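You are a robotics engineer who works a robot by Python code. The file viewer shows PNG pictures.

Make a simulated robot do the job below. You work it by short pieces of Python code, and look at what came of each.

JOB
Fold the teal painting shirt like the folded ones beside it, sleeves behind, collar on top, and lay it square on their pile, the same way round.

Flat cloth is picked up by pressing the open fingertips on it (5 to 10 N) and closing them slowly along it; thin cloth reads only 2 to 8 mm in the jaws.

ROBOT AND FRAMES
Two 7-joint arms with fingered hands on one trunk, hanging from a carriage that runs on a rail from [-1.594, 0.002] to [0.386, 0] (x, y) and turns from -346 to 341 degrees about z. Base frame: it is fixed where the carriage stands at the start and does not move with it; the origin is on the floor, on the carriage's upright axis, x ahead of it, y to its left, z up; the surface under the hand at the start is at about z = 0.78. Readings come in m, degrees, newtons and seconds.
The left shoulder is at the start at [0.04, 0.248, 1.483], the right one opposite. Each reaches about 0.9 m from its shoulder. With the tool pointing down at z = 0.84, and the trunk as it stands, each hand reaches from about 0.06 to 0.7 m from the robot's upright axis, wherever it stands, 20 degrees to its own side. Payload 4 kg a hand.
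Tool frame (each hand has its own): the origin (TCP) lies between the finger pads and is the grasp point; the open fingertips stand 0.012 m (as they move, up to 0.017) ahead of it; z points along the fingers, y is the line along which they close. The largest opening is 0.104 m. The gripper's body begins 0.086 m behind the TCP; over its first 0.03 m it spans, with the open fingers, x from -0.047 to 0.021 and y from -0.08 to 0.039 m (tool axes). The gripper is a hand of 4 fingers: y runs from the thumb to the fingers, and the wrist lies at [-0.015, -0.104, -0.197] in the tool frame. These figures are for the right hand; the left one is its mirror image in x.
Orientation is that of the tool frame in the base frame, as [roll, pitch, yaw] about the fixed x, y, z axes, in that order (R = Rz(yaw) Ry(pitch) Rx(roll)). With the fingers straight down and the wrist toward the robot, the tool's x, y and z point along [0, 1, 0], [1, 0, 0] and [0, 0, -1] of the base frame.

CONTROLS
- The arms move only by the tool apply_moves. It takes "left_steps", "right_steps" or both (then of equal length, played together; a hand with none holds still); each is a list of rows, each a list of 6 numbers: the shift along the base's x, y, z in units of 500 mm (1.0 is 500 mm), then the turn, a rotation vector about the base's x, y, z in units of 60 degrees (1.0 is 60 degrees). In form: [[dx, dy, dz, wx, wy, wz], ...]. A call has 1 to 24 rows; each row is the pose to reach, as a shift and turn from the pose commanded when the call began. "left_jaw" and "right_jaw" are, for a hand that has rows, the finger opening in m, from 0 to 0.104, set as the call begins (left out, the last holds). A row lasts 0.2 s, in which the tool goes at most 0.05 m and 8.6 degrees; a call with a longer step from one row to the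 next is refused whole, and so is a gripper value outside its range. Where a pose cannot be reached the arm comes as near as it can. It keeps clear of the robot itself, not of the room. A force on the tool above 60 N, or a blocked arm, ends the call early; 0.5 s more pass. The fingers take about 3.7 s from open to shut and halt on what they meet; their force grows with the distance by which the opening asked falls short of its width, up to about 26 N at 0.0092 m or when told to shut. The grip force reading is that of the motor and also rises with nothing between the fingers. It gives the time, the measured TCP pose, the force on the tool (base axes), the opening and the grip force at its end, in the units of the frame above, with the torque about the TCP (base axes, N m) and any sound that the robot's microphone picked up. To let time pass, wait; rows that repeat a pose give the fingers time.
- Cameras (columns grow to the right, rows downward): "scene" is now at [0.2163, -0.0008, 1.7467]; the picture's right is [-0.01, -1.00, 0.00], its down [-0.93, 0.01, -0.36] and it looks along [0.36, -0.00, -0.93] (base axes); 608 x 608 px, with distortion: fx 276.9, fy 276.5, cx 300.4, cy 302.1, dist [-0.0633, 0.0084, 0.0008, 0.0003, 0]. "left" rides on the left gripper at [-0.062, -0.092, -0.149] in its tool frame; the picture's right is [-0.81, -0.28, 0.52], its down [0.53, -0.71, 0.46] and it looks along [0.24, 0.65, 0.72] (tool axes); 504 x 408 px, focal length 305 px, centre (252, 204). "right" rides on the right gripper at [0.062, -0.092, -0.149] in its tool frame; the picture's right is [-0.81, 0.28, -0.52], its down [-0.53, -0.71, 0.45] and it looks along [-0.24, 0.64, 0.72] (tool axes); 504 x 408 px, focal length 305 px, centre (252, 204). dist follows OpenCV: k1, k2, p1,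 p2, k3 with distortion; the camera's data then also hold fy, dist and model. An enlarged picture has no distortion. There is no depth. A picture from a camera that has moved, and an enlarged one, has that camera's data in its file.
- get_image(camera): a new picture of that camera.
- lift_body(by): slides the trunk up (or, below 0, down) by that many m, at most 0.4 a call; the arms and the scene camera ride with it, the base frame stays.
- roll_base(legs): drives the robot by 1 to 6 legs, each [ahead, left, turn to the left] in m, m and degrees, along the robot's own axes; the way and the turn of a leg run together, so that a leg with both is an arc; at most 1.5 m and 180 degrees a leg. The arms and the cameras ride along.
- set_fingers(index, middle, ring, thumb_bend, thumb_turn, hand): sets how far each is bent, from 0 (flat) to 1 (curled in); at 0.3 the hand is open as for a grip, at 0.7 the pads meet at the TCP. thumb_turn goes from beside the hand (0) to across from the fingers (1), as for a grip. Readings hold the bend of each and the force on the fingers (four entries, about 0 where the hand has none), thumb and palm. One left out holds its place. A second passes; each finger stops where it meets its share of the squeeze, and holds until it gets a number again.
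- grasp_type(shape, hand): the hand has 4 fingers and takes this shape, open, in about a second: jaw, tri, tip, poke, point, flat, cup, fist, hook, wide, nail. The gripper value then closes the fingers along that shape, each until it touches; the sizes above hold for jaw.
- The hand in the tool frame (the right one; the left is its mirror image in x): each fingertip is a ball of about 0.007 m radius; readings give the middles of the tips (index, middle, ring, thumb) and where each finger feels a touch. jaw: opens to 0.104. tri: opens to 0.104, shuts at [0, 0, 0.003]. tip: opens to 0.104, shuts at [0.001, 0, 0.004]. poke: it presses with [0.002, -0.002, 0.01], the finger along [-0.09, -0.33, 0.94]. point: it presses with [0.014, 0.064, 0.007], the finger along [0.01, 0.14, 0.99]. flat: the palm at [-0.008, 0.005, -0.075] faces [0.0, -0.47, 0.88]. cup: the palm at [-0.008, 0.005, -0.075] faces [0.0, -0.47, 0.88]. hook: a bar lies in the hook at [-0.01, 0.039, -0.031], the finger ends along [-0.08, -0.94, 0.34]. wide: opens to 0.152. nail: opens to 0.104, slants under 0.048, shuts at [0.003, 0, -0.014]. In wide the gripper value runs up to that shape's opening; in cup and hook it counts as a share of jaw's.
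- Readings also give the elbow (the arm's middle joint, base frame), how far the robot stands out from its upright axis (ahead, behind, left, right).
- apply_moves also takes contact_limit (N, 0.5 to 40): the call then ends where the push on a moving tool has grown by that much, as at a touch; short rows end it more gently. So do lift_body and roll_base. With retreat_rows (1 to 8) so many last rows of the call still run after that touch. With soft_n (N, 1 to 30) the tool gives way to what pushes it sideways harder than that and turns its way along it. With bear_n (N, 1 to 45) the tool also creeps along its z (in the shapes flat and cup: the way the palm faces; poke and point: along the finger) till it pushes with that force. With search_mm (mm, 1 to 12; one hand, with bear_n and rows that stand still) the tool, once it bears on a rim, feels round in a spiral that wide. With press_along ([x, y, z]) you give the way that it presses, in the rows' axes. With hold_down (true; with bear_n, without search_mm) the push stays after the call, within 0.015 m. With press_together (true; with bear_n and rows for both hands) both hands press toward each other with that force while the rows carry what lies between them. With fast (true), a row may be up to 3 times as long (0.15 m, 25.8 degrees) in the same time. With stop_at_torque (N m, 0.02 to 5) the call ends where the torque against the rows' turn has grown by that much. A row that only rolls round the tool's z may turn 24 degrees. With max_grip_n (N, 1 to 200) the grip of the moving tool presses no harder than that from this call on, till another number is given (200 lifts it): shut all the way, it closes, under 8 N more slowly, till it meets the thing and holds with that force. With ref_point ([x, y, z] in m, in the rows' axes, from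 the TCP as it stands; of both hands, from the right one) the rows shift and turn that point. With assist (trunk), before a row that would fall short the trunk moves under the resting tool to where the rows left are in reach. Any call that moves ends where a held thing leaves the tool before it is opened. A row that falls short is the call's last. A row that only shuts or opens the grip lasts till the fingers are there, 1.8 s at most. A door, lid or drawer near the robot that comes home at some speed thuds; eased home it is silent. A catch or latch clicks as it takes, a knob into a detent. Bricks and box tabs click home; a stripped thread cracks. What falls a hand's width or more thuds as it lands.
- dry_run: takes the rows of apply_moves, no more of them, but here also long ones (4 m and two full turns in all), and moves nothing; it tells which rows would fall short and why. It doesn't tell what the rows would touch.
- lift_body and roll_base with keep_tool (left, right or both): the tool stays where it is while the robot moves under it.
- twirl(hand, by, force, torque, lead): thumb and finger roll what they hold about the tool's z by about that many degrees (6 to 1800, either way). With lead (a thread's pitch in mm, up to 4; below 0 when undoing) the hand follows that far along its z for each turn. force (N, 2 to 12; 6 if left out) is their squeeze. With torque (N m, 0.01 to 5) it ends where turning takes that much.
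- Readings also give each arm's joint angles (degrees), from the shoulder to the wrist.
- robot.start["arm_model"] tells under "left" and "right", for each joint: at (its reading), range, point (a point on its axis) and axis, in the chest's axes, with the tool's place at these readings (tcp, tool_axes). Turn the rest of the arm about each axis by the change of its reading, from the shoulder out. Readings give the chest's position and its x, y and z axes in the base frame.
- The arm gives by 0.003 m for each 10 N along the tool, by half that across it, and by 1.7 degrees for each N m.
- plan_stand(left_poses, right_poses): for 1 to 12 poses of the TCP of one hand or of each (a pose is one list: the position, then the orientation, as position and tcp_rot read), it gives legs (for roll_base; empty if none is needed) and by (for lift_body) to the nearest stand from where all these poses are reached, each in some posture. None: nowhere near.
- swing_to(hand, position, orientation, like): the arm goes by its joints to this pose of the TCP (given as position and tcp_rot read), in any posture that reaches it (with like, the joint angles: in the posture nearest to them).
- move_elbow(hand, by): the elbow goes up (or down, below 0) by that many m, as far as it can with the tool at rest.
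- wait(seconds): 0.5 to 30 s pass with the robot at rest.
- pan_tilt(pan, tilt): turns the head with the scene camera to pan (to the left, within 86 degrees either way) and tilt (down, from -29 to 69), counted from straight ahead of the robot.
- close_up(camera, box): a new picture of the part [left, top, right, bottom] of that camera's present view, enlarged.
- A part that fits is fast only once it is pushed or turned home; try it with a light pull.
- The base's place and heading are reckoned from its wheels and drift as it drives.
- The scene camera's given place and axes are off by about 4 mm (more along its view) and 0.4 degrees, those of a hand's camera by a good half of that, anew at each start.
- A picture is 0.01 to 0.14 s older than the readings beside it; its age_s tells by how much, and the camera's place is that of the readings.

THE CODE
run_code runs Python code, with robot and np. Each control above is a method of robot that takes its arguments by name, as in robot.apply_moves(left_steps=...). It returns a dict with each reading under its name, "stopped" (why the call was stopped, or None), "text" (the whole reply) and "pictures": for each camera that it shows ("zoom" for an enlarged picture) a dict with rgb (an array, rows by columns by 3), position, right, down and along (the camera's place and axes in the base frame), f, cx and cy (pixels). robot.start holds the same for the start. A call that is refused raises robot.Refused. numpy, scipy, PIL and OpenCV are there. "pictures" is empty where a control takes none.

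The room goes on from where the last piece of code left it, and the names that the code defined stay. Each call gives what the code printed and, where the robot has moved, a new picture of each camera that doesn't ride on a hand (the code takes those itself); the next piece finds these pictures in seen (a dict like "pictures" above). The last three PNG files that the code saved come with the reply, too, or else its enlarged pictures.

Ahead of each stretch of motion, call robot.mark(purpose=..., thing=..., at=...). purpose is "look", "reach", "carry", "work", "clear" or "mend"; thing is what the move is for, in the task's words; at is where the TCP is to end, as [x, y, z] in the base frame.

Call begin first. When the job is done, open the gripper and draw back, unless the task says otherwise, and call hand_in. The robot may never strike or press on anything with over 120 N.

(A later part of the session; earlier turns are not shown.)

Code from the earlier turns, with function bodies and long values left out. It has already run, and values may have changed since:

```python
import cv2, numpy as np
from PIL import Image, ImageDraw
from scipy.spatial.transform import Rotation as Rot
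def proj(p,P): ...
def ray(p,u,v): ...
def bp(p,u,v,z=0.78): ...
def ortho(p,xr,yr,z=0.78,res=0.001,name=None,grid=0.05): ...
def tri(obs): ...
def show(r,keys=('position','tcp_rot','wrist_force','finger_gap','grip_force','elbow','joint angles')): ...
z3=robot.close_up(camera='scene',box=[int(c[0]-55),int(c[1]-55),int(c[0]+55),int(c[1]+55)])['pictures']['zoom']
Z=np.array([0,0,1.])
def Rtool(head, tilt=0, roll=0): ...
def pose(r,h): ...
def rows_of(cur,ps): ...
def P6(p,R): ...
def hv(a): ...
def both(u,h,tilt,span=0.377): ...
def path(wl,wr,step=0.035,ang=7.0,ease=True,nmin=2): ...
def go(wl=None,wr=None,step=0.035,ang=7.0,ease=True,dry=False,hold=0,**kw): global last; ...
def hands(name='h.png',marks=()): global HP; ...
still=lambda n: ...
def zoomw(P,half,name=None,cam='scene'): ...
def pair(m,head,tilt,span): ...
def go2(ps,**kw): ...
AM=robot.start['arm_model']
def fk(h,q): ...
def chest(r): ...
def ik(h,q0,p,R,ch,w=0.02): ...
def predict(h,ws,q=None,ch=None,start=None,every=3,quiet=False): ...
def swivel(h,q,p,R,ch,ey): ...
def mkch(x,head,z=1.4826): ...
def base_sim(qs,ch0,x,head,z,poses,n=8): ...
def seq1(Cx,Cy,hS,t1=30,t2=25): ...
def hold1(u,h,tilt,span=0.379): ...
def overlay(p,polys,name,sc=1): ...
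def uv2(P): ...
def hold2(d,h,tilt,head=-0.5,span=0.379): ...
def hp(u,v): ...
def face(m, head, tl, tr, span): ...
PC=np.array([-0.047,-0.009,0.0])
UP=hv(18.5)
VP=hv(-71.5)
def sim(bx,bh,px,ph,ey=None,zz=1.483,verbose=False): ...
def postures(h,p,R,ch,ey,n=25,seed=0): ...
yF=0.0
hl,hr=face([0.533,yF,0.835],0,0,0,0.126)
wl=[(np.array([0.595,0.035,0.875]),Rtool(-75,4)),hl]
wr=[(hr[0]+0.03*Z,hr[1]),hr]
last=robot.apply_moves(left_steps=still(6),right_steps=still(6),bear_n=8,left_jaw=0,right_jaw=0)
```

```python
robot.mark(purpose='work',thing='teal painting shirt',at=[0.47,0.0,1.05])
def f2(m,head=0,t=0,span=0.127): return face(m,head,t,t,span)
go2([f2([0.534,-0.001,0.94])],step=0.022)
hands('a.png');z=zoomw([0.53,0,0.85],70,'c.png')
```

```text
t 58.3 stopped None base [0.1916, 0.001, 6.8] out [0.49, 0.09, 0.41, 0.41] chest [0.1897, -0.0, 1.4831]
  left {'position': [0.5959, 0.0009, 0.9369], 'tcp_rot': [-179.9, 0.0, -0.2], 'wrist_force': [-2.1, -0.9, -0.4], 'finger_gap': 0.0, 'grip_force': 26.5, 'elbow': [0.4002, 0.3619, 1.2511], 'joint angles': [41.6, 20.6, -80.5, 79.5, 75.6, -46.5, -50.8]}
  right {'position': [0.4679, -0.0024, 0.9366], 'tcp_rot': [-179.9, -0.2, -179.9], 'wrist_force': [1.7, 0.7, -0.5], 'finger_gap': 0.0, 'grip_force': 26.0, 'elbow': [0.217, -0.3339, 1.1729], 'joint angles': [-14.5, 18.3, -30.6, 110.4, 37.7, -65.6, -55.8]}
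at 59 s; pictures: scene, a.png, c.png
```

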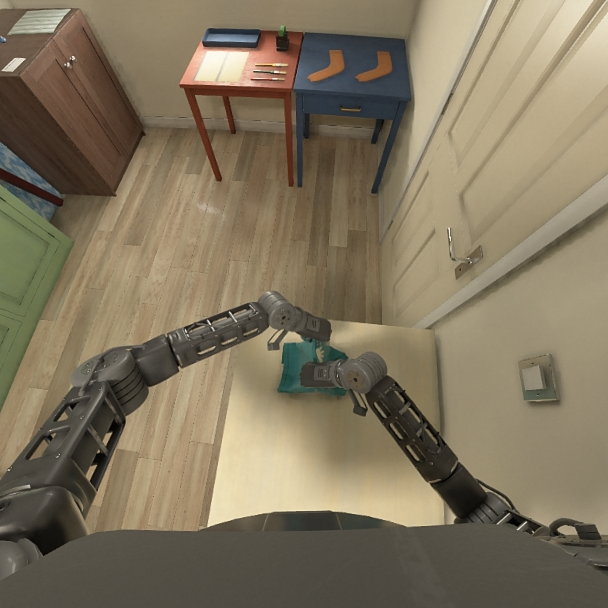

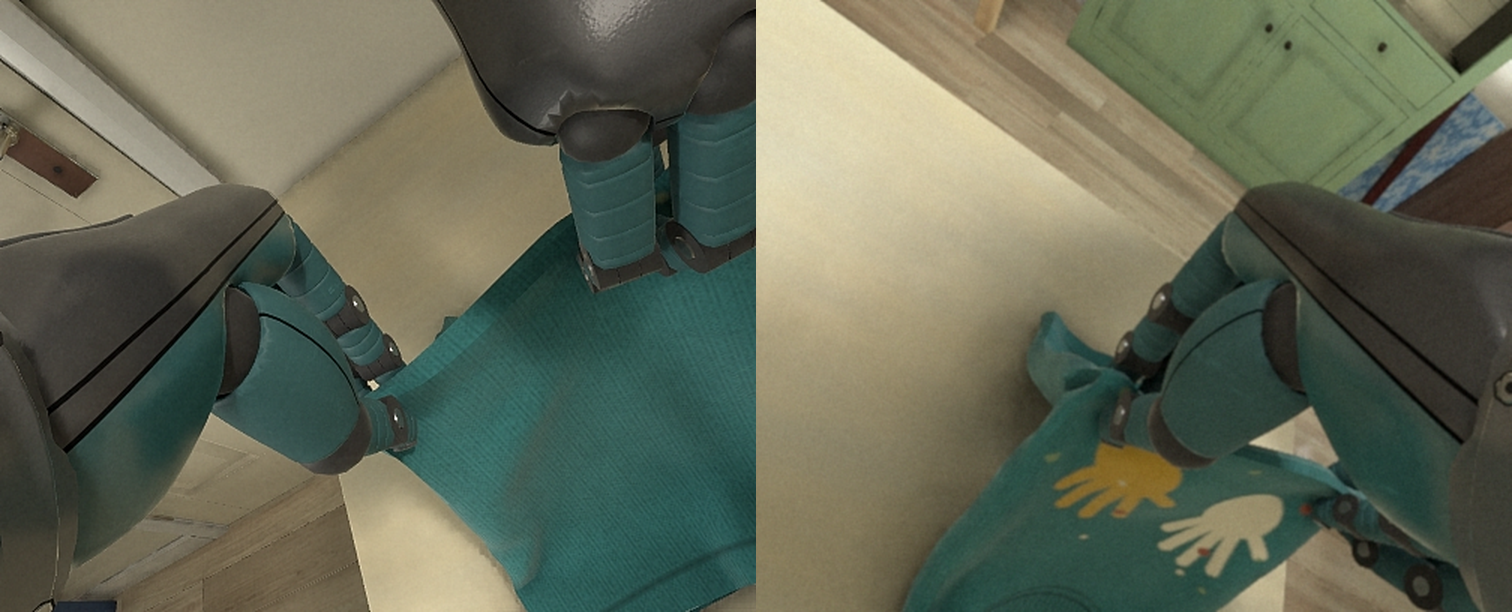

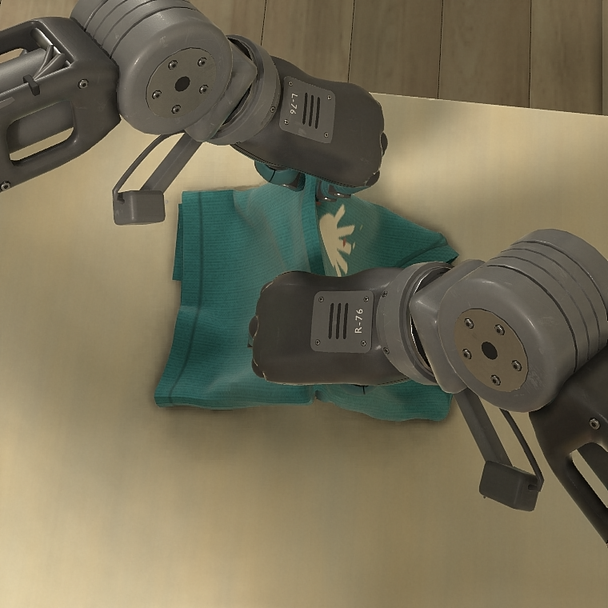

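```python
import copy
AM=copy.deepcopy(AM);AM['right']['range'][1][0]=11.0   # the controller seems to keep about this abduction
def simplace(px,ph,dz,zl=1.05):
    res=[]
    for i,h in enumerate(('left','right')):
        q=np.array(last[h+'_joint angles'],float);ch=chest(last)
        top=f2([0.534,0,zl-dz])[i]
        q,y1,e1=predict(h,[top],q=q,ch=ch,quiet=True)
        Rz=Rot.from_euler('z',ph-6.8,degrees=True);st=(Rz.apply(top[0]-[0.19,0,0])+[px,0,dz],Rz*top[1]);ch=mkch(px,ph,1.483+dz)
        qa,y2,e2=predict(h,[f2(PC+0.105*VP+1.04*Z,18.5)[i]],q=q,ch=ch,start=st,quiet=True)
        qb,y3,e3=predict(h,[f2(PC+0.97*Z,18.5,10)[i],f2(PC-0.09*VP+0.845*Z,18.5,20)[i]],q=qa,ch=ch,start=f2(PC+0.105*VP+1.04*Z,18.5)[i],quiet=True)
        res.append((h[0],y1,y2,y3,max(e1,e2,e3),qa.round(0),qb.round(0)))
    print(px,ph,dz)
    for r in res:print('   ',*r)
for px in (-0.38,-0.45):
    for ph in (6.8,-8,-20):
        for dz in (0,0.07):simplace(px,ph,dz)
```

```text
-0.38 6.8 0
    l 0.373 0.324 0.354 0.0 [ 46.  13. -78.  90.  52. -53.  -8.] [ 14.  30. -59.  72. 111. -32. -99.]
    r -0.338 -0.417 -0.401 0.0 [-12.  34. -15. 123.  63. -87. -71.] [  5.  11. -60.  86.  23. -67. -48.]
-0.38 6.8 0.07
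    l 0.37 0.306 0.334 0.0 [ 41.  10. -79.  79.  51. -46. -15.] [  14.   17.  -50.   49.  115.  -40. -118.]
    r -0.336 -0.416 -0.398 0.0003 [-12.  34. -20. 113.  62. -78. -77.] [ 22.  11. -85.  69.  37. -48. -36.]
-0.38 -8 0
    l 0.373 0.332 0.378 0.0 [ 40.  30. -72. 103.  45. -52.   3.] [  39.   47. -108.   82.   48.   20.   -2.]
    r -0.338 -0.374 -0.36 0.0179 [  5.  24. -29. 112.  60. -95. -75.] [ 28.  11. -90.  83.  40. -58. -40.]
-0.38 -8 0.07
    l 0.37 0.317 0.361 0.0 [ 35.  26. -72.  93.  43. -45.  -2.] [  37.   35. -114.   61.   49.   31.    2.]
    r -0.336 -0.371 -0.356 0.0399 [  4.  24. -33. 103.  58. -87. -82.] [ 24.  11. -90.  74.  39. -48. -45.]
-0.38 -20 0
    l 0.373 0.27 0.388 0.0 [ 34.  44. -67. 112.  40. -50.  13.] [  2.  55. -64.  88.  21.  16.  11.]
    r -0.338 -0.341 -0.342 0.0495 [ 14.  15. -39. 103.  58. -99. -79.] [ 25.  11. -90.  86.  39. -58. -50.]
-0.38 -20 0.07
    l 0.37 0.259 0.372 0.0 [ 27.  39. -66. 102.  36. -44.   8.] [  9.  45. -76.  68.  26.  26.   8.]
    r -0.336 -0.337 -0.338 0.0702 [ 13.  14. -41.  93.  56. -91. -87.] [ 21.  11. -90.  77.  38. -49. -55.]
-0.45 6.8 0
    l 0.373 0.293 0.324 0.0 [ 51.   7. -77.  74.  63. -50. -20.] [  21.   21.  -54.   57.  109.  -40. -101.]
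    r -0.338 -0.392 -0.377 0.0 [ -0.  30. -16. 112.  65. -91. -73.] [ 17.  11. -64.  77.  34. -65. -49.]
-0.45 6.8 0.07
    l 0.37 0.268 0.261 0.0003 [ 47.   3. -78.  62.  65. -43. -28.] [  29.    2.  -43.   14.  116.  -51. -130.]
    r -0.336 -0.389 -0.373 0.0109 [ -0.  30. -21. 102.  64. -83. -80.] [ 31.  11. -90.  63.  51. -44. -42.]
-0.45 -8 0
    l 0.373 0.326 0.356 0.0 [ 46.  26. -72.  90.  56. -49.  -7.] [   8.   35.  -45.   71.  117.  -31. -102.]
    r -0.338 -0.352 -0.339 0.0351 [ 15.  18. -30.  99.  61. -97. -78.] [ 34.  11. -90.  78.  49. -54. -46.]
-0.45 -8 0.07
    l 0.37 0.307 0.329 0.0 [ 42.  23. -73.  79.  56. -42. -13.] [  11.   22.  -38.   47.  120.  -40. -120.]
    r -0.336 -0.349 -0.333 0.0593 [ 14.  18. -33.  89.  59. -89. -86.] [ 30.  11. -90.  71.  48. -46. -51.]
-0.45 -20 0
    l 0.373 0.269 0.372 0.0 [ 41.  42. -67. 101.  51. -47.   3.] [  34.   54. -101.   79.   49.   25.    2.]
    r -0.338 -0.342 -0.356 0.0738 [ 27.  11. -43.  87.  63. -96. -81.] [ 31.  11. -90.  83.  47. -55. -54.]
-0.45 -20 0.07
    l 0.37 0.257 0.346 0.0001 [ 35.  37. -68.  91.  49. -40.  -2.] [  -4.   27.  -26.   57.  124.  -37. -121.]
    r -0.336 -0.34 -0.352 0.0962 [ 27.  11. -48.  77.  64. -87. -88.] [ 27.  11. -90.  75.  45. -47. -59.]
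at 59 s; pictures: none, as the robot has not moved
```

```python
AM['right']['range'][1][0]=-23.0
go2([f2([0.534,-0.001,1.055],span=0.126)],step=0.025)
hands('a.png');z=zoomw([0.53,0,0.92],70,'c.png')
```

```text
t 60.6 stopped None base [0.1916, 0.001, 6.8] out [0.49, 0.09, 0.44, 0.41] chest [0.1897, 0.0001, 1.4839]
  left {'position': [0.5969, -0.0011, 1.0554], 'tcp_rot': [-179.9, 0.0, -0.2], 'wrist_force': [-1.2, -0.3, -0.2], 'finger_gap': 0.0, 'grip_force': 26.1, 'elbow': [0.418, 0.395, 1.29], 'joint angles': [49.3, 26.3, -77.8, 96.7, 74.6, -55.6, -36.8]}
  right {'position': [0.4707, -0.0006, 1.0542], 'tcp_rot': [-180.0, -0.3, -179.9], 'wrist_force': [1.1, 0.3, -0.6], 'finger_gap': 0.0, 'grip_force': 26.3, 'elbow': [0.23, -0.333, 1.1721], 'joint angles': [-12.3, 18.2, -28.8, 127.9, 36.7, -82.1, -45.1]}
at 62 s; pictures: scene, a.png, c.png
```

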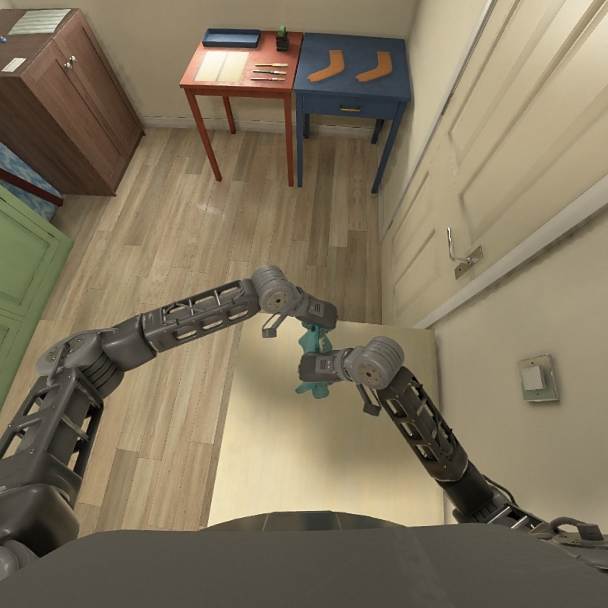

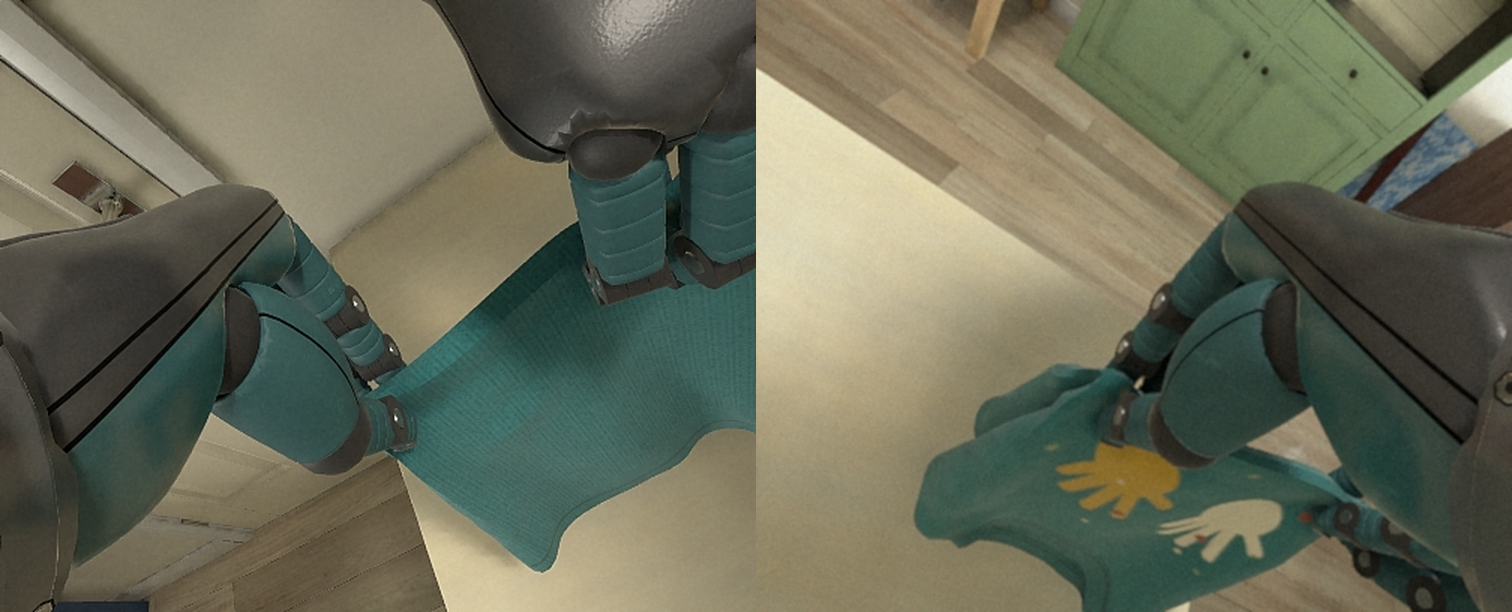

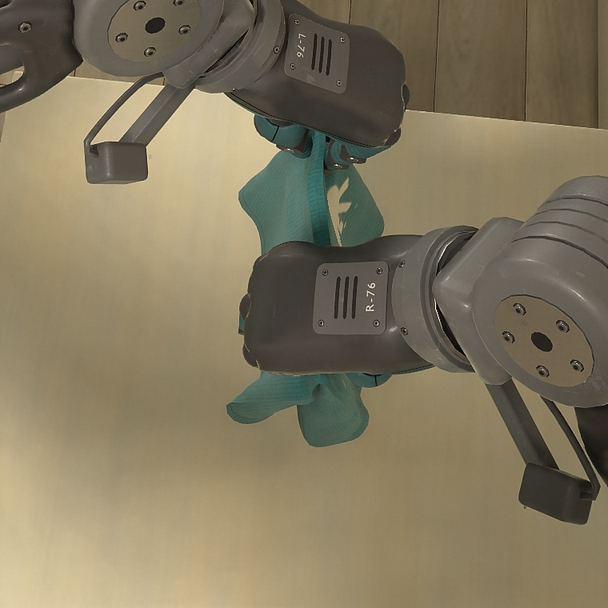

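```python
robot.mark(purpose='look',thing='wall beside the way to the pile',at=last['right_position'])
last=robot.pan_tilt(pan=-86,tilt=40);show(last)
pw=robot.get_image(camera='scene')['pictures']['scene'];print(pw['position'],pw['along'])
overlay(pw,[[[x,-0.45,zz] for zz in np.linspace(0.8,1.6,9)] for x in (-0.2,-0.4,-0.6)]+[[[x,-0.45,1.17] for x in np.linspace(-0.6,0.3,10)]],'a.png')
```

```text
t 64.0 stopped None base [0.1916, 0.001, 6.8] out [0.49, 0.09, 0.44, 0.41] chest [0.1897, -0.0, 1.4839]
  left {'position': [0.597, -0.0011, 1.0551], 'tcp_rot': [-179.9, 0.0, -0.2], 'wrist_force': [-1.1, -0.4, -0.3], 'finger_gap': 0.0, 'grip_force': 26.3, 'elbow': [0.418, 0.395, 1.29], 'joint angles': [49.2, 26.3, -77.9, 96.6, 74.6, -55.6, -36.9]}
  right {'position': [0.4709, -0.0005, 1.0547], 'tcp_rot': [-180.0, -0.3, -179.9], 'wrist_force': [1.2, 0.4, -0.7], 'finger_gap': 0.0, 'grip_force': 26.2, 'elbow': [0.23, -0.333, 1.1721], 'joint angles': [-12.2, 18.1, -28.8, 128.0, 36.8, -82.2, -45.1]}
[ 0.365  -0.0652  1.7843] [ 0.1467 -0.7512 -0.6436]
at 64 s; pictures: scene, a.png
```

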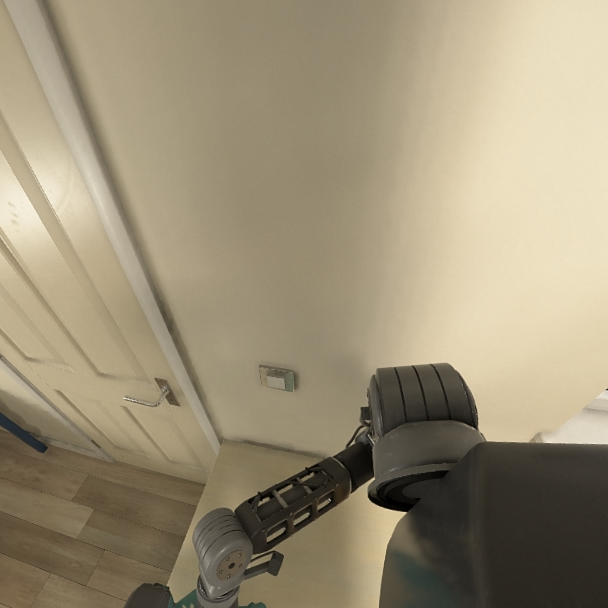

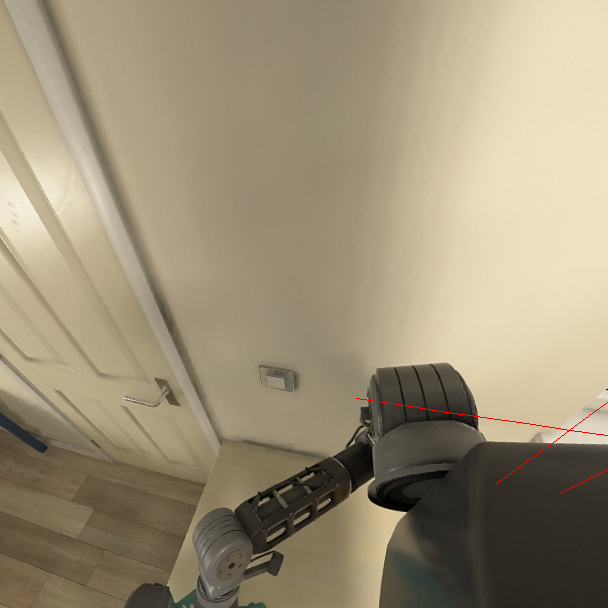

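```python
zw=robot.close_up(camera='scene',box=[508,360,608,460])['pictures']['zoom'];Image.fromarray(zw['rgb']).save('a.png')
def bpy(p,u,v,y=-0.45):
    d=ray(p,u,v);o=np.array(p['position']);return o+d*(y-o[1])/d[1]
for uv in [(535,437),(607,389),(590,410)]:print(bpy(pw,*uv).round(3),bpy(pw,*uv,y=-0.41).round(3))
```

```text
[-0.149 -0.45   1.115] [-0.096 -0.41   1.184]
[-0.173 -0.45   1.331] [-0.117 -0.41   1.378]
[-0.189 -0.45   1.256] [-0.132 -0.41   1.311]
at 64 s; pictures: a.png
```

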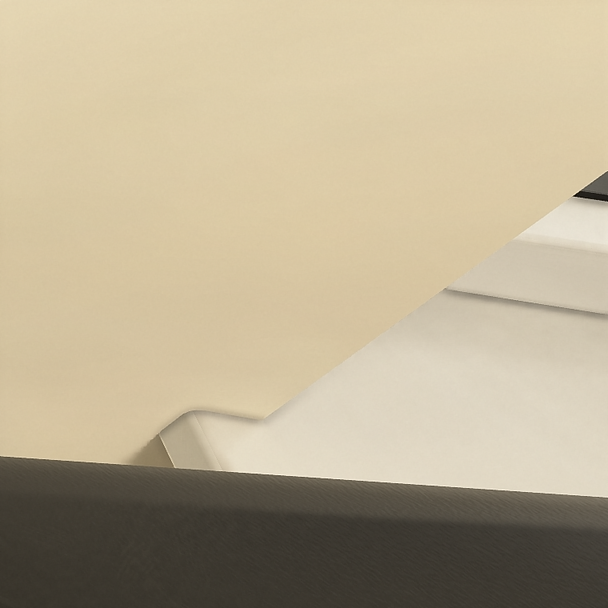

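```python
for wy in (-0.445,-0.455):
    a=bpy(zw,197,411,wy);b=bpy(zw,268,420,wy);print(a.round(3),b.round(3),'front at least',bp(zw,232,470,a[2]).round(3),'under',bpy(zw,160,434,wy).round(3),'frame',bp(zw,445,288,a[2]).round(3))
def simplace(px,ph,dz,ey=None):
    res=[]
    for i,h in enumerate(('left','right')):
        q=np.array(last[h+'_joint angles'],float);top=pose(last,h)
        if ey and i:q=swivel(h,q,*top,chest(last),ey)[0]
        Rz=Rot.from_euler('z',ph-6.8,degrees=True);st=(Rz.apply(top[0]-[0.19,0,0])+[px,0,dz],Rz*top[1]);ch=mkch(px,ph,1.483+dz)
        A=f2(PC+0.15*VP+1.01*Z,18.5,25)[i]
        qa,y2,e2=predict(h,[A],q=q,ch=ch,start=st,quiet=True)
        qb,y3,e3=predict(h,[f2(PC+0.97*Z,18.5,25)[i],f2(PC-0.09*VP+0.845*Z,18.5,22)[i]],q=qa,ch=ch,start=A,quiet=True)
        res.append((h[0],y2,y3,max(e2,e3),qa.round(0),qb.round(0),(ch[0]+ch[1]@fk(h,qa)[2][3]).round(3)))
    print(px,ph,dz,ey)
    for r in res:print('   ',*r)
for px in (-0.38,-0.42):
    for ph in (6.8,-5):
        for ey in (None,-0.27):simplace(px,ph,0.06,ey)
```

```text
[-0.142 -0.445  1.15 ] [-0.168 -0.445  1.153] front at least [-0.144 -0.42   1.15 ] under [-0.139 -0.445  1.125] frame [-0.287 -0.532  1.15 ]
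[-0.155 -0.455  1.133] [-0.182 -0.455  1.136] front at least [-0.157 -0.429  1.133] under [-0.153 -0.455  1.108] frame [-0.304 -0.544  1.133]
-0.38 6.8 0.06 None
    l 0.289 0.323 0.0 [ 30.   8. -70.  68.  86. -23. -62.] [  12.   18.  -48.   51.  115.  -42. -118.] [-0.203  0.289  1.266]
    r -0.412 -0.39 0.0 [ -8.  34. -29. 115.  35. -84. -65.] [  0.   2. -50.  71.  15. -61. -58.] [-0.303 -0.412  1.265]
-0.38 6.8 0.06 -0.27
    l 0.289 0.323 0.0 [ 30.   8. -70.  68.  86. -23. -62.] [  12.   18.  -48.   51.  115.  -42. -118.] [-0.203  0.289  1.266]
    r -0.364 -0.344 0.0 [-14.  23. -20. 115.  28. -90. -75.] [ -5.  -3. -41.  71.   9. -62. -65.] [-0.341 -0.364  1.242]
-0.38 -5 0.06 None
    l 0.324 0.358 0.0 [ 30.  22. -73.  79.  75. -13. -41.] [   1.   26.  -39.   61.  120.  -36. -120.] [-0.148  0.324  1.277]
    r -0.381 -0.361 0.0 [  4.  26. -39. 107.  34. -89. -71.] [  5.  -4. -57.  63.  17. -61. -63.] [-0.33  -0.381  1.246]
-0.38 -5 0.06 -0.27
    l 0.324 0.358 0.0 [ 30.  22. -73.  79.  75. -13. -41.] [   1.   26.  -39.   61.  120.  -36. -120.] [-0.148  0.324  1.277]
    r -0.337 -0.319 0.0 [ -2.  18. -30. 107.  26. -93. -79.] [  0.  -8. -48.  63.  10. -62. -70.] [-0.356 -0.337  1.229]
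-0.42 6.8 0.06 None
    l 0.26 0.295 0.0 [ 31.   3. -65.  58.  92. -28. -72.] [  18.   12.  -45.   39.  114.  -46. -120.] [-0.228  0.26   1.272]
    r -0.398 -0.377 0.0 [ -2.  32. -29. 109.  38. -86. -68.] [  5.   0. -49.  66.  18. -61. -61.] [-0.316 -0.398  1.259]
-0.42 6.8 0.06 -0.27
    l 0.26 0.295 0.0 [ 31.   3. -65.  58.  92. -28. -72.] [  18.   12.  -45.   39.  114.  -46. -120.] [-0.228  0.26   1.272]
    r -0.353 -0.334 0.0 [ -7.  22. -19. 109.  29. -91. -77.] [  1.  -4. -39.  66.  12. -63. -67.] [-0.348 -0.353  1.237]
-0.42 -5 0.06 None
    l 0.3 0.334 0.0 [ 30.  18. -66.  72.  88. -19. -59.] [   7.   22.  -38.   53.  119.  -40. -119.] [-0.185  0.3    1.273]
    r -0.368 -0.349 0.0 [  9.  23. -39. 100.  36. -89. -74.] [ 10.  -7. -55.  55.  20. -60. -67.] [-0.338 -0.368  1.246]
-0.42 -5 0.06 -0.27
    l 0.3 0.334 0.0 [ 30.  18. -66.  72.  88. -19. -59.] [   7.   22.  -38.   53.  119.  -40. -119.] [-0.185  0.3    1.273]
    r -0.327 -0.309 0.0 [  4.  16. -30. 100.  27. -94. -81.] [  6. -10. -46.  55.  13. -62. -72.] [-0.361 -0.327  1.229]
at 64 s; pictures: none, as the robot has not moved
```

```python
robot.mark(purpose='carry',thing='teal painting shirt',at=[-0.06,-0.17,1.02])
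last=robot.lift_body(by=0.065);show(last)
last=robot.move_elbow(hand='right',by=-0.014);show(last)
last=robot.roll_base(legs=[[-0.30,0,-6.8]]);show(last)
pw=robot.get_image(camera='scene')['pictures']['scene']
overlay(pw,[[[x,-0.45,zz] for zz in np.linspace(0.8,1.6,9)] for x in (-0.2,-0.4,-0.6)]+[[[x,-0.41,1.14] for x in np.linspace(-0.6,0.3,10)]],'a.png')
```

```text
t 65.3 stopped None base [0.1916, 0.001, 6.8] out [0.49, 0.09, 0.44, 0.41] chest [0.1896, -0.0001, 1.5489]
  left {'position': [0.5966, -0.0015, 1.1193], 'tcp_rot': [-179.9, 0.1, -0.2], 'wrist_force': [-1.2, -0.4, -0.5], 'finger_gap': 0.0, 'grip_force': 26.0, 'elbow': [0.4189, 0.3951, 1.3559], 'joint angles': [49.4, 26.3, -78.1, 96.5, 74.7, -55.4, -36.9]}
  right {'position': [0.4709, -0.0006, 1.119], 'tcp_rot': [-180.0, -0.3, -179.9], 'wrist_force': [1.2, 0.2, -0.4], 'finger_gap': 0.0, 'grip_force': 26.3, 'elbow': [0.23, -0.3332, 1.238], 'joint angles': [-12.3, 18.2, -28.8, 127.8, 36.8, -82.0, -45.2]}
t 65.8 stopped None base [0.1916, 0.001, 6.8] out [0.49, 0.09, 0.44, 0.41] chest [0.1896, -0.0001, 1.5489]
  left {'position': [0.5969, -0.0012, 1.1201], 'tcp_rot': [-179.9, 0.0, -0.2], 'wrist_force': [-1.2, -0.5, -0.6], 'finger_gap': 0.0, 'grip_force': 26.0, 'elbow': [0.419, 0.3959, 1.356], 'joint angles': [49.4, 26.3, -78.1, 96.6, 74.7, -55.4, -36.8]}
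  right {'position': [0.471, -0.0007, 1.1193], 'tcp_rot': [-180.0, -0.2, -179.9], 'wrist_force': [1.0, 0.3, -0.6], 'finger_gap': 0.0, 'grip_force': 25.5, 'elbow': [0.2302, -0.3332, 1.2369], 'joint angles': [-12.3, 18.2, -28.8, 127.9, 36.8, -82.1, -45.1]}
t 68.2 stopped None base [-0.1119, 0.0004, -0.1] out [0.49, 0.09, 0.44, 0.41] chest [-0.109, -0.0002, 1.549]
  left {'position': [0.2954, -0.0505, 1.1202], 'tcp_rot': [-179.9, 0.0, -7.1], 'wrist_force': [-1.6, -0.4, -0.3], 'finger_gap': 0.0, 'grip_force': 25.6, 'elbow': [0.166, 0.3652, 1.3559], 'joint angles': [49.5, 26.3, -78.1, 96.6, 74.7, -55.5, -36.8]}
  right {'position': [0.1702, -0.0346, 1.1195], 'tcp_rot': [180.0, -0.1, 173.0], 'wrist_force': [1.4, 0.6, -0.4], 'finger_gap': 0.0, 'grip_force': 25.7, 'elbow': [-0.11, -0.336, 1.2381], 'joint angles': [-12.5, 18.3, -28.8, 128.1, 36.5, -81.8, -45.0]}
at 68 s; pictures: scene, a.png
```

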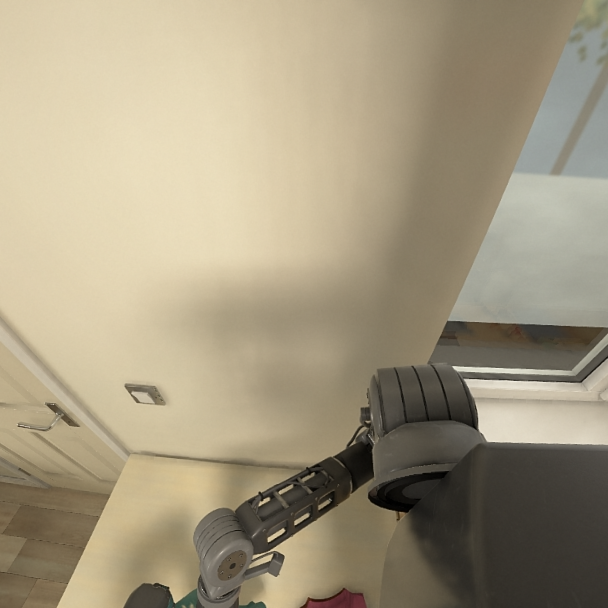

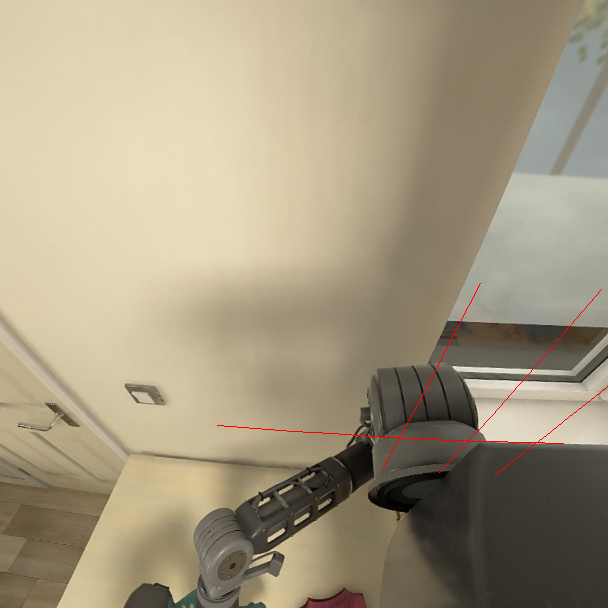

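```python
last=robot.pan_tilt(pan=0,tilt=68.8)
last=robot.roll_base(legs=[[-0.305,0,-4]]);show(last)
z7=zoomw([-0.047,-0.009,0.81],62,'c.png');ortho(z7,(-0.22,0.14),(-0.2,0.18),z=0.815,res=0.0005,name='o.png');hands()
```

```text
t 73.2 stopped None base [-0.4148, 0.0007, -4.0] out [0.49, 0.09, 0.44, 0.41] chest [-0.4125, -0.0002, 1.5489]
  left {'position': [-0.0128, -0.0784, 1.1204], 'tcp_rot': [-179.9, 0.0, -11.1], 'wrist_force': [-1.2, -0.2, -0.3], 'finger_gap': 0.0, 'grip_force': 25.6, 'elbow': [-0.112, 0.3451, 1.3559], 'joint angles': [49.5, 26.3, -78.1, 96.6, 74.7, -55.5, -36.8]}
  right {'position': [-0.1367, -0.0539, 1.1196], 'tcp_rot': [180.0, 0.0, 169.0], 'wrist_force': [1.2, 0.1, -0.4], 'finger_gap': 0.0, 'grip_force': 26.0, 'elbow': [-0.437, -0.335, 1.2379], 'joint angles': [-12.5, 18.3, -28.8, 128.1, 36.5, -81.8, -45.0]}
at 74 s; pictures: scene, c.png, o.png, h.png
```

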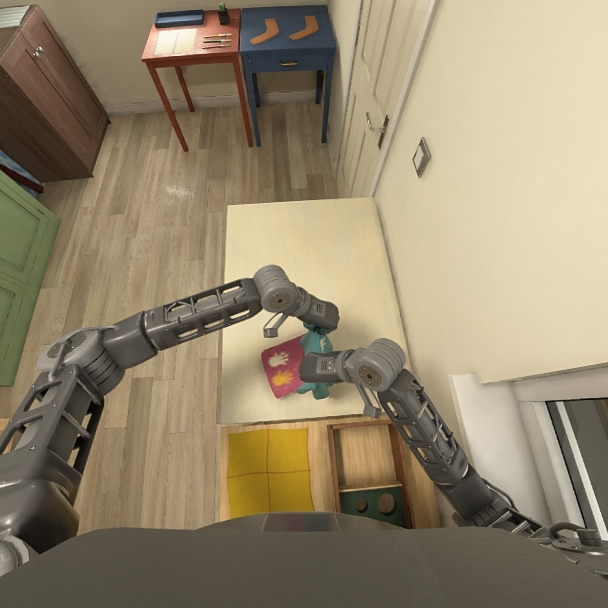

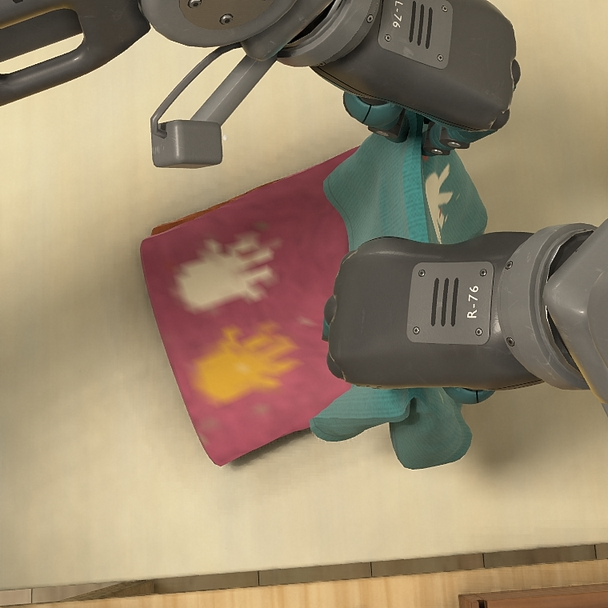

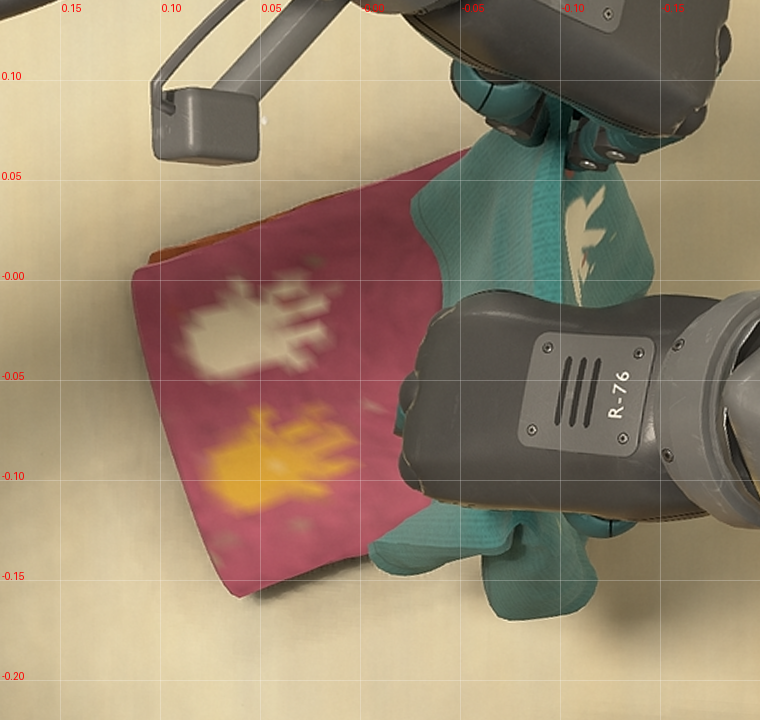

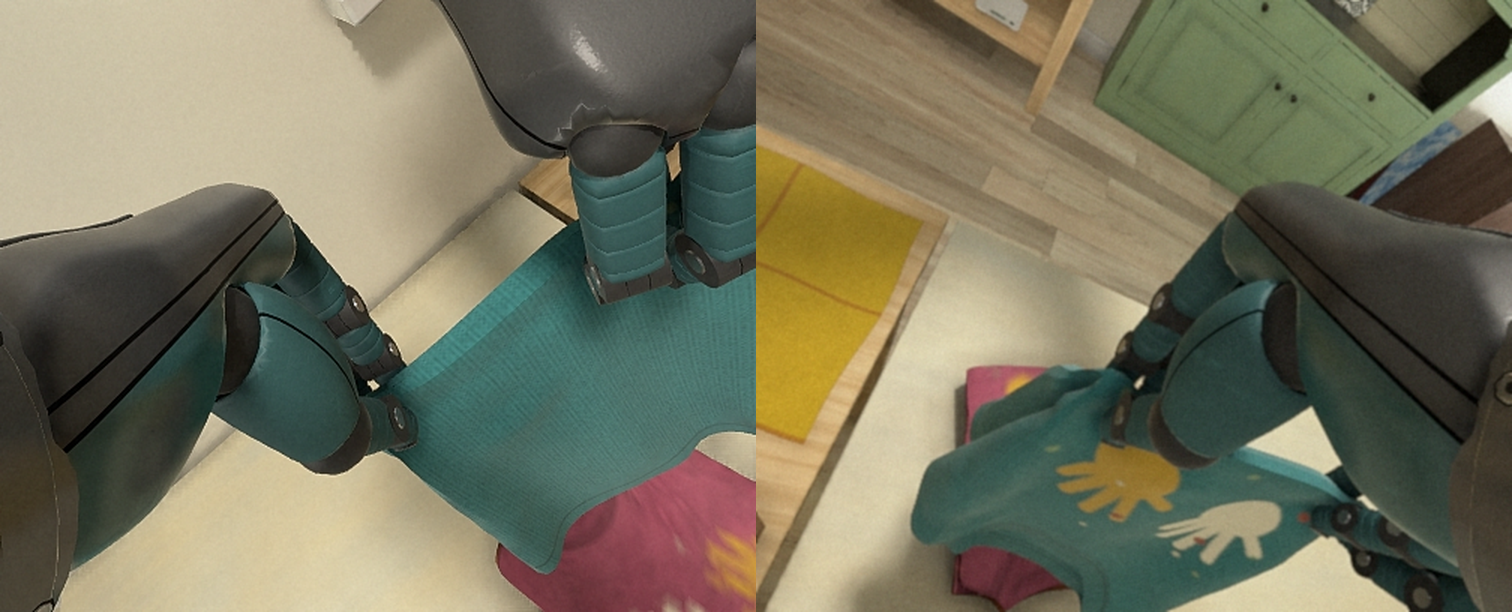

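```python
pl,pr=HP['left'],HP['right'];p3=robot.get_image(camera='scene')['pictures']['scene']
print('A',tri([(z3,119,195),(z7,141,241)]),'D',tri([(z3,175,533),(z7,220,465)]),'palm',tri([(z3,222,400),(z7,243,369)]),'dot',tri([(z3,275,207),(z7,273,243)]))
print('hem far',tri([(z7,324,187),(pl,*hp(545,571))]),'hem near',tri([(z7,312,428),(pr,*hp(975,428))]),'sh near',tri([(z7,425,468),(pr,*hp(915,515))]))
print('sill',bp(p3,448,378,1.145),bp(p3,470,470,1.145))
PC=np.array([-0.046,-0.009,0.0])
A=f2(PC+0.155*VP+1.025*Z,18.5,25,0.126)
s=[A,f2(PC+0.06*VP+0.99*Z,18.5,25,0.126),f2(PC-0.02*VP+0.945*Z,18.5,25,0.126),f2(PC-0.09*VP+0.845*Z,18.5,22,0.126)]
print(predict('right',[k[1] for k in s],every=2));print(predict('left',[k[0] for k in s],every=4))
print(go2(s,dry=True,step=0.04))
```

```text
A [0.00430462 0.11376156 0.81408112] D [-0.15810394  0.05941571  0.8180248 ] palm [-0.09353025  0.04121119  0.81343136] dot [0.00513916 0.01916246 0.76518789]
hem far [ 0.00409985 -0.02449388  0.95185178] hem near [-0.14514754 -0.00492056  0.8717429 ] sh near [-0.17194233 -0.07863366  0.88570118]
sill [-0.1555352  -0.37084193  1.145     ] [-0.35330087 -0.37342313  1.145     ]
[-0.089 -0.135  1.082] elbow [-0.389 -0.372  1.247] wr [-0.078 -0.182  1.245] [ -3.  24. -26. 118.  44. -86. -58.] 0.0
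[-0.063 -0.17   1.049] elbow [-0.353 -0.381  1.252] wr [-0.048 -0.189  1.217] [  4.  26. -31. 109.  42. -89. -68.] 0.0
[-0.057 -0.174  1.021] elbow [-0.333 -0.375  1.253] wr [-0.043 -0.169  1.19 ] [  8.  25. -38. 103.  36. -90. -73.] 0.0
[-0.079 -0.109  0.999] elbow [-0.335 -0.337  1.239] wr [-0.065 -0.105  1.168] [  7.  18. -44. 100.  29. -87. -68.] 0.0
[-0.1   -0.047  0.97 ] elbow [-0.335 -0.295  1.231] wr [-0.086 -0.042  1.14 ] [  7.  11. -49.  93.  23. -84. -64.] 0.0
[-0.117  0.003  0.932] elbow [-0.334 -0.257  1.228] wr [-0.102  0.007  1.101] [  7.   5. -53.  83.  19. -77. -63.] 0.0
[-0.129  0.042  0.877] elbow [-0.326 -0.218  1.231] wr [-0.113  0.04   1.046] [  8.  -2. -55.  67.  19. -66. -64.] 0.0
[-0.134  0.056  0.845] elbow [-0.316 -0.194  1.237] wr [-0.117  0.053  1.014] [  9.  -7. -55.  55.  19. -59. -66.] 0.0
(array([  9.34396458,  -6.57316004, -54.78460819,  55.49316106,
        19.21107326, -59.35377534, -66.1395929 ]), np.float64(-0.381), np.float64(0.0))
[ 0.057 -0.134  1.05 ] elbow [-0.148  0.305  1.304] wr [ 0.049 -0.02   1.175] [ 38.  18. -72.  77.  77. -29. -45.] 0.0
[ 0.041 -0.07   0.999] elbow [-0.215  0.347  1.273] wr [0.014 0.058 1.107] [ 23.  25. -62.  78.  94. -20. -68.] 0.0
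[0.003 0.043 0.932] elbow [-0.285  0.379  1.261] wr [-0.024  0.17   1.042] [  8.  29. -46.  74. 112. -31. -99.] 0.0
[-0.015  0.096  0.845] elbow [-0.285  0.339  1.245] wr [-0.04   0.218  0.96 ] [   7.   21.  -38.   51.  118.  -41. -120.] 0.0
(array([   7.36230073,   21.18680143,  -38.42024434,   51.39222058,
        118.49008843,  -40.74898324, -120.32665574]), np.float64(0.302), np.float64(0.0))
every row is in reach
left fingertips at the last pose, as now bent (base frame): [[-0.019, 0.089, 0.843], [-0.002, 0.096, 0.841], [0.012, 0.105, 0.844], [-0.018, 0.107, 0.837]]
right fingertips at the last pose, as now bent (base frame): [[-0.141, 0.056, 0.839], [-0.125, 0.062, 0.84], [-0.108, 0.068, 0.843], [-0.129, 0.043, 0.847]]
at 74 s; pictures: scene
```

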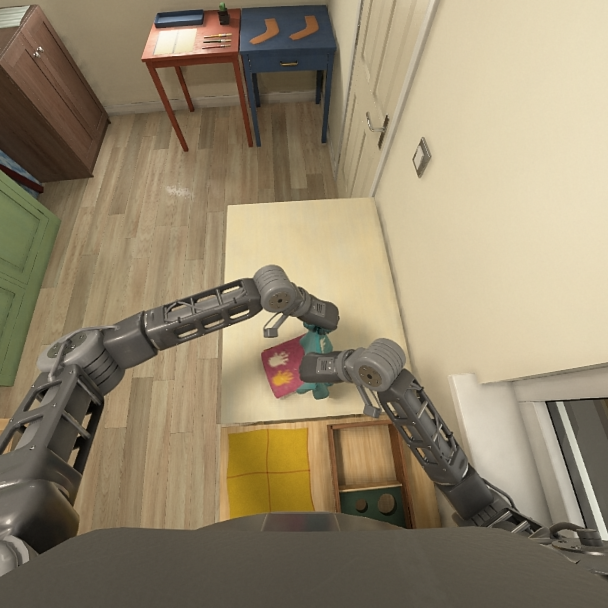

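```python
zq=robot.close_up(camera='scene',box=[430,350,530,450])['pictures']['zoom'];Image.fromarray(zq['rgb']).save('a.png')
q2=robot.close_up(camera='left',box=[200,0,280,60])['pictures']['zoom'];Image.fromarray(q2['rgb']).save('b.png')
```

```text
at 74 s; pictures: a.png, b.png
```

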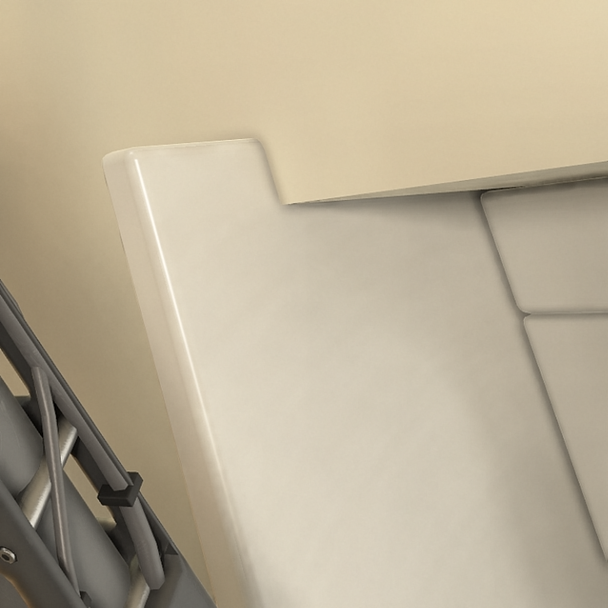

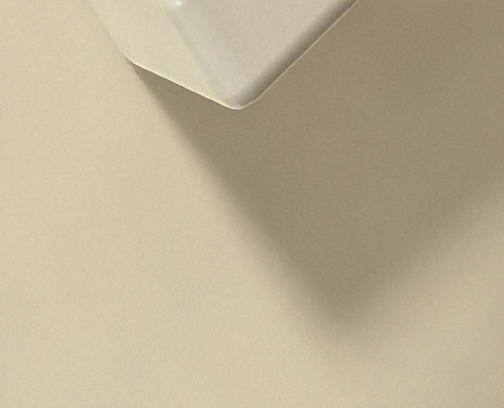

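```python
a=tri([(zw,197,411),(zq,258,139)]);b=tri([(zw,268,420),(zq,286,204)]);print(a,b,bp(zq,130,150,a[2]),tri([(zq,103,158),(q2,238,107)]))
```

```text
[-0.14805442 -0.4472782   1.13973983] [-0.17571743 -0.44844259  1.14226193] [-0.14881714 -0.38650976  1.13973983] [-0.15231393 -0.38969937  1.10731846]
at 74 s; pictures: none, as the robot has not moved
```

```python
robot.mark(purpose='carry',thing='teal painting shirt',at=[float(x) for x in A[1][0]])
go2([f2(PC+0.115*VP+1.075*Z-0.01*UP,6,14,0.126),A],step=0.025,ang=5)
z8=zoomw([-0.02,-0.08,0.85],70,'c.png');hands()
```

```text
t 76.8 stopped None base [-0.4131, 0.0021, -4.1] out [0.53, 0.09, 0.4, 0.45] chest [-0.413, -0.0001, 1.5488]
  left {'position': [0.0623, -0.1362, 1.0248], 'tcp_rot': [155.0, -0.3, 18.6], 'wrist_force': [-1.3, -1.0, -0.3], 'finger_gap': 0.0, 'grip_force': 26.1, 'elbow': [-0.179, 0.3032, 1.2809], 'joint angles': [30.7, 17.4, -67.9, 73.4, 83.2, -18.1, -52.6]}
  right {'position': [-0.0562, -0.176, 1.0243], 'tcp_rot': [-155.0, -0.1, -161.4], 'wrist_force': [1.4, 0.9, -0.2], 'finger_gap': 0.0, 'grip_force': 26.5, 'elbow': [-0.3319, -0.3778, 1.255], 'joint angles': [8.3, 25.5, -38.1, 103.2, 36.6, -89.8, -72.4]}
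at 78 s; pictures: scene, c.png, h.png
```

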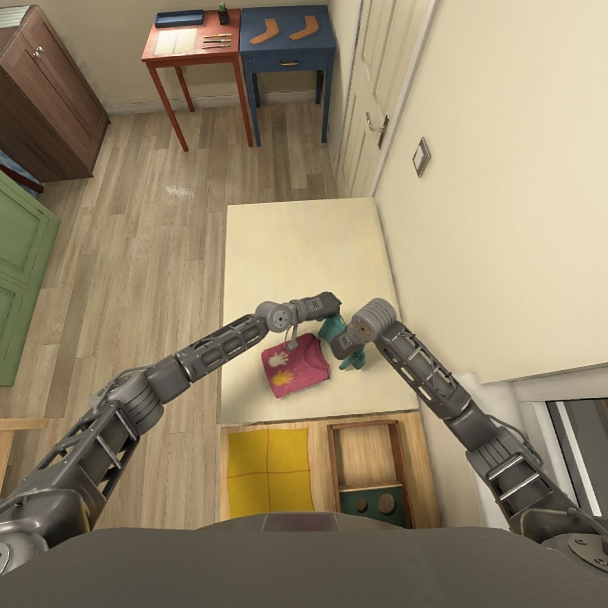

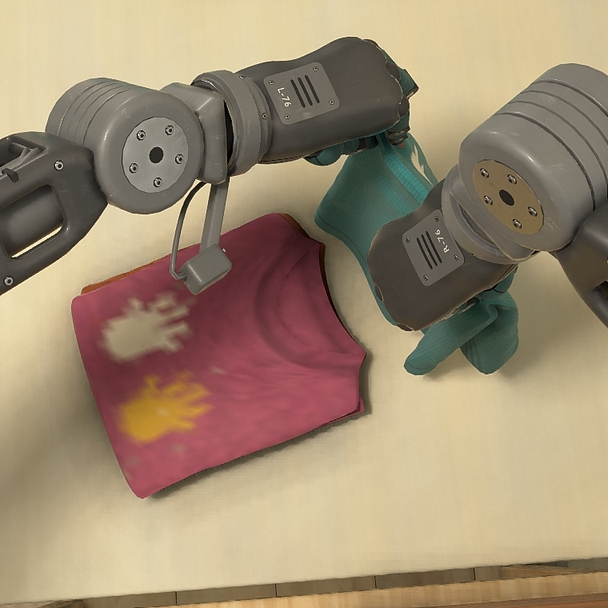

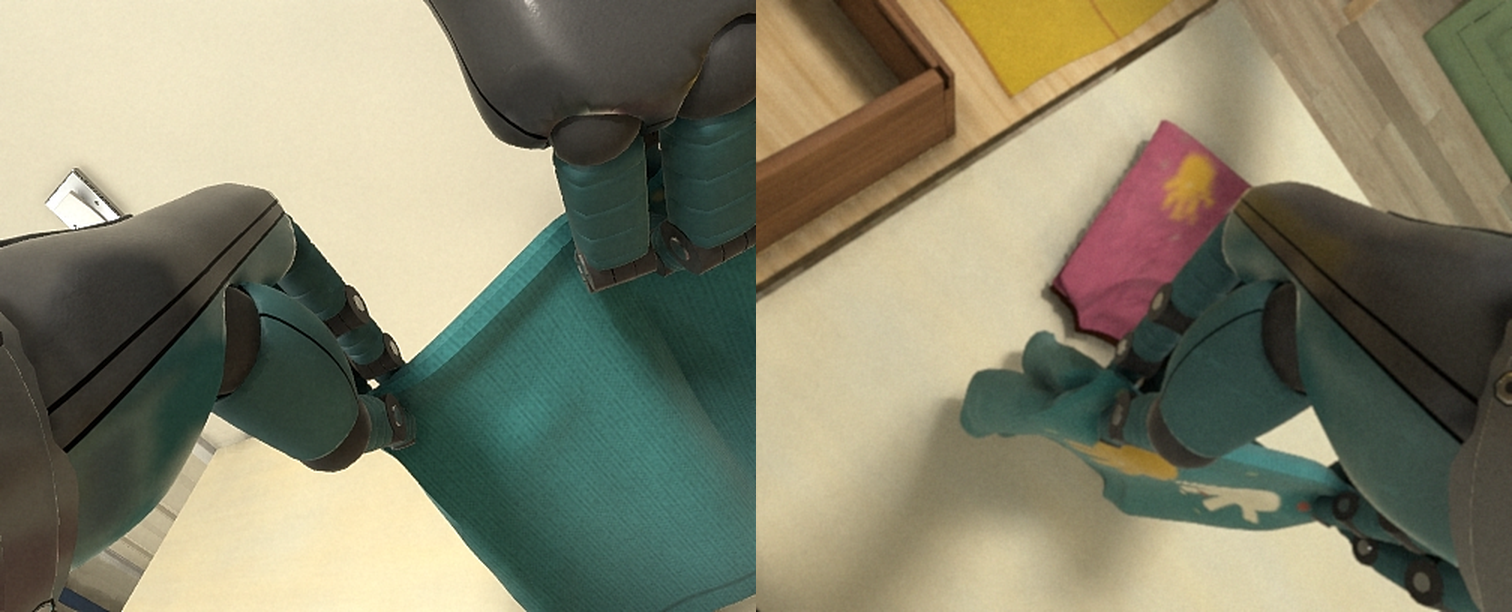

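```python
def pv(P): d=np.array(P)-PC;return np.array([d@UP,d@VP,P[2]]).round(3)
for n,uv in dict(A=(72,300),D=(142,497),B=(278,213),C=(358,410),tipF=(320,243),tipN=(365,353),back=(335,310),foldmid=(98,405)).items():print(n,pv(bp(z8,*uv,0.812)))
for n,uv in dict(hemF=(315,215),hemM=(368,280),hemN=(406,368),shN=(487,373),shN2=(517,345)).items():print(n,pv(bp(z8,*uv,0.84)))
pr=HP['right']
print('hemN',pv(tri([(z8,408,370),(pr,*hp(1040,333))])),'shN',pv(tri([(z8,487,373),(pr,*hp(972,378))])))
print(pv(last['left_position']),pv(last['right_position']))
zz=zoomw([-0.07,-0.17,0.88],35,'a.png');b=zoomw([-0.07,-0.17,0.88],90,'b.png',cam='right')
```

```text
A [ 0.087 -0.101  0.812]
D [-0.084 -0.101  0.812]
B [0.09  0.091 0.812]
C [-0.088  0.086  0.812]
tipF [0.051 0.114 0.812]
tipN [-0.048  0.11   0.812]
back [-0.006  0.102  0.812]
foldmid [-0.003 -0.11   0.812]
hemF [0.07  0.115 0.84 ]
hemM [0.002 0.133 0.84 ]
hemN [-0.075  0.132  0.84 ]
shN [-0.103  0.19   0.84 ]
shN2 [-0.092  0.223  0.84 ]
hemN [-0.082  0.13   0.85 ] shN [-0.108  0.181  0.879]
[0.062 0.155 1.025] [-0.063  0.155  1.024]
at 78 s; pictures: a.png, b.png
```

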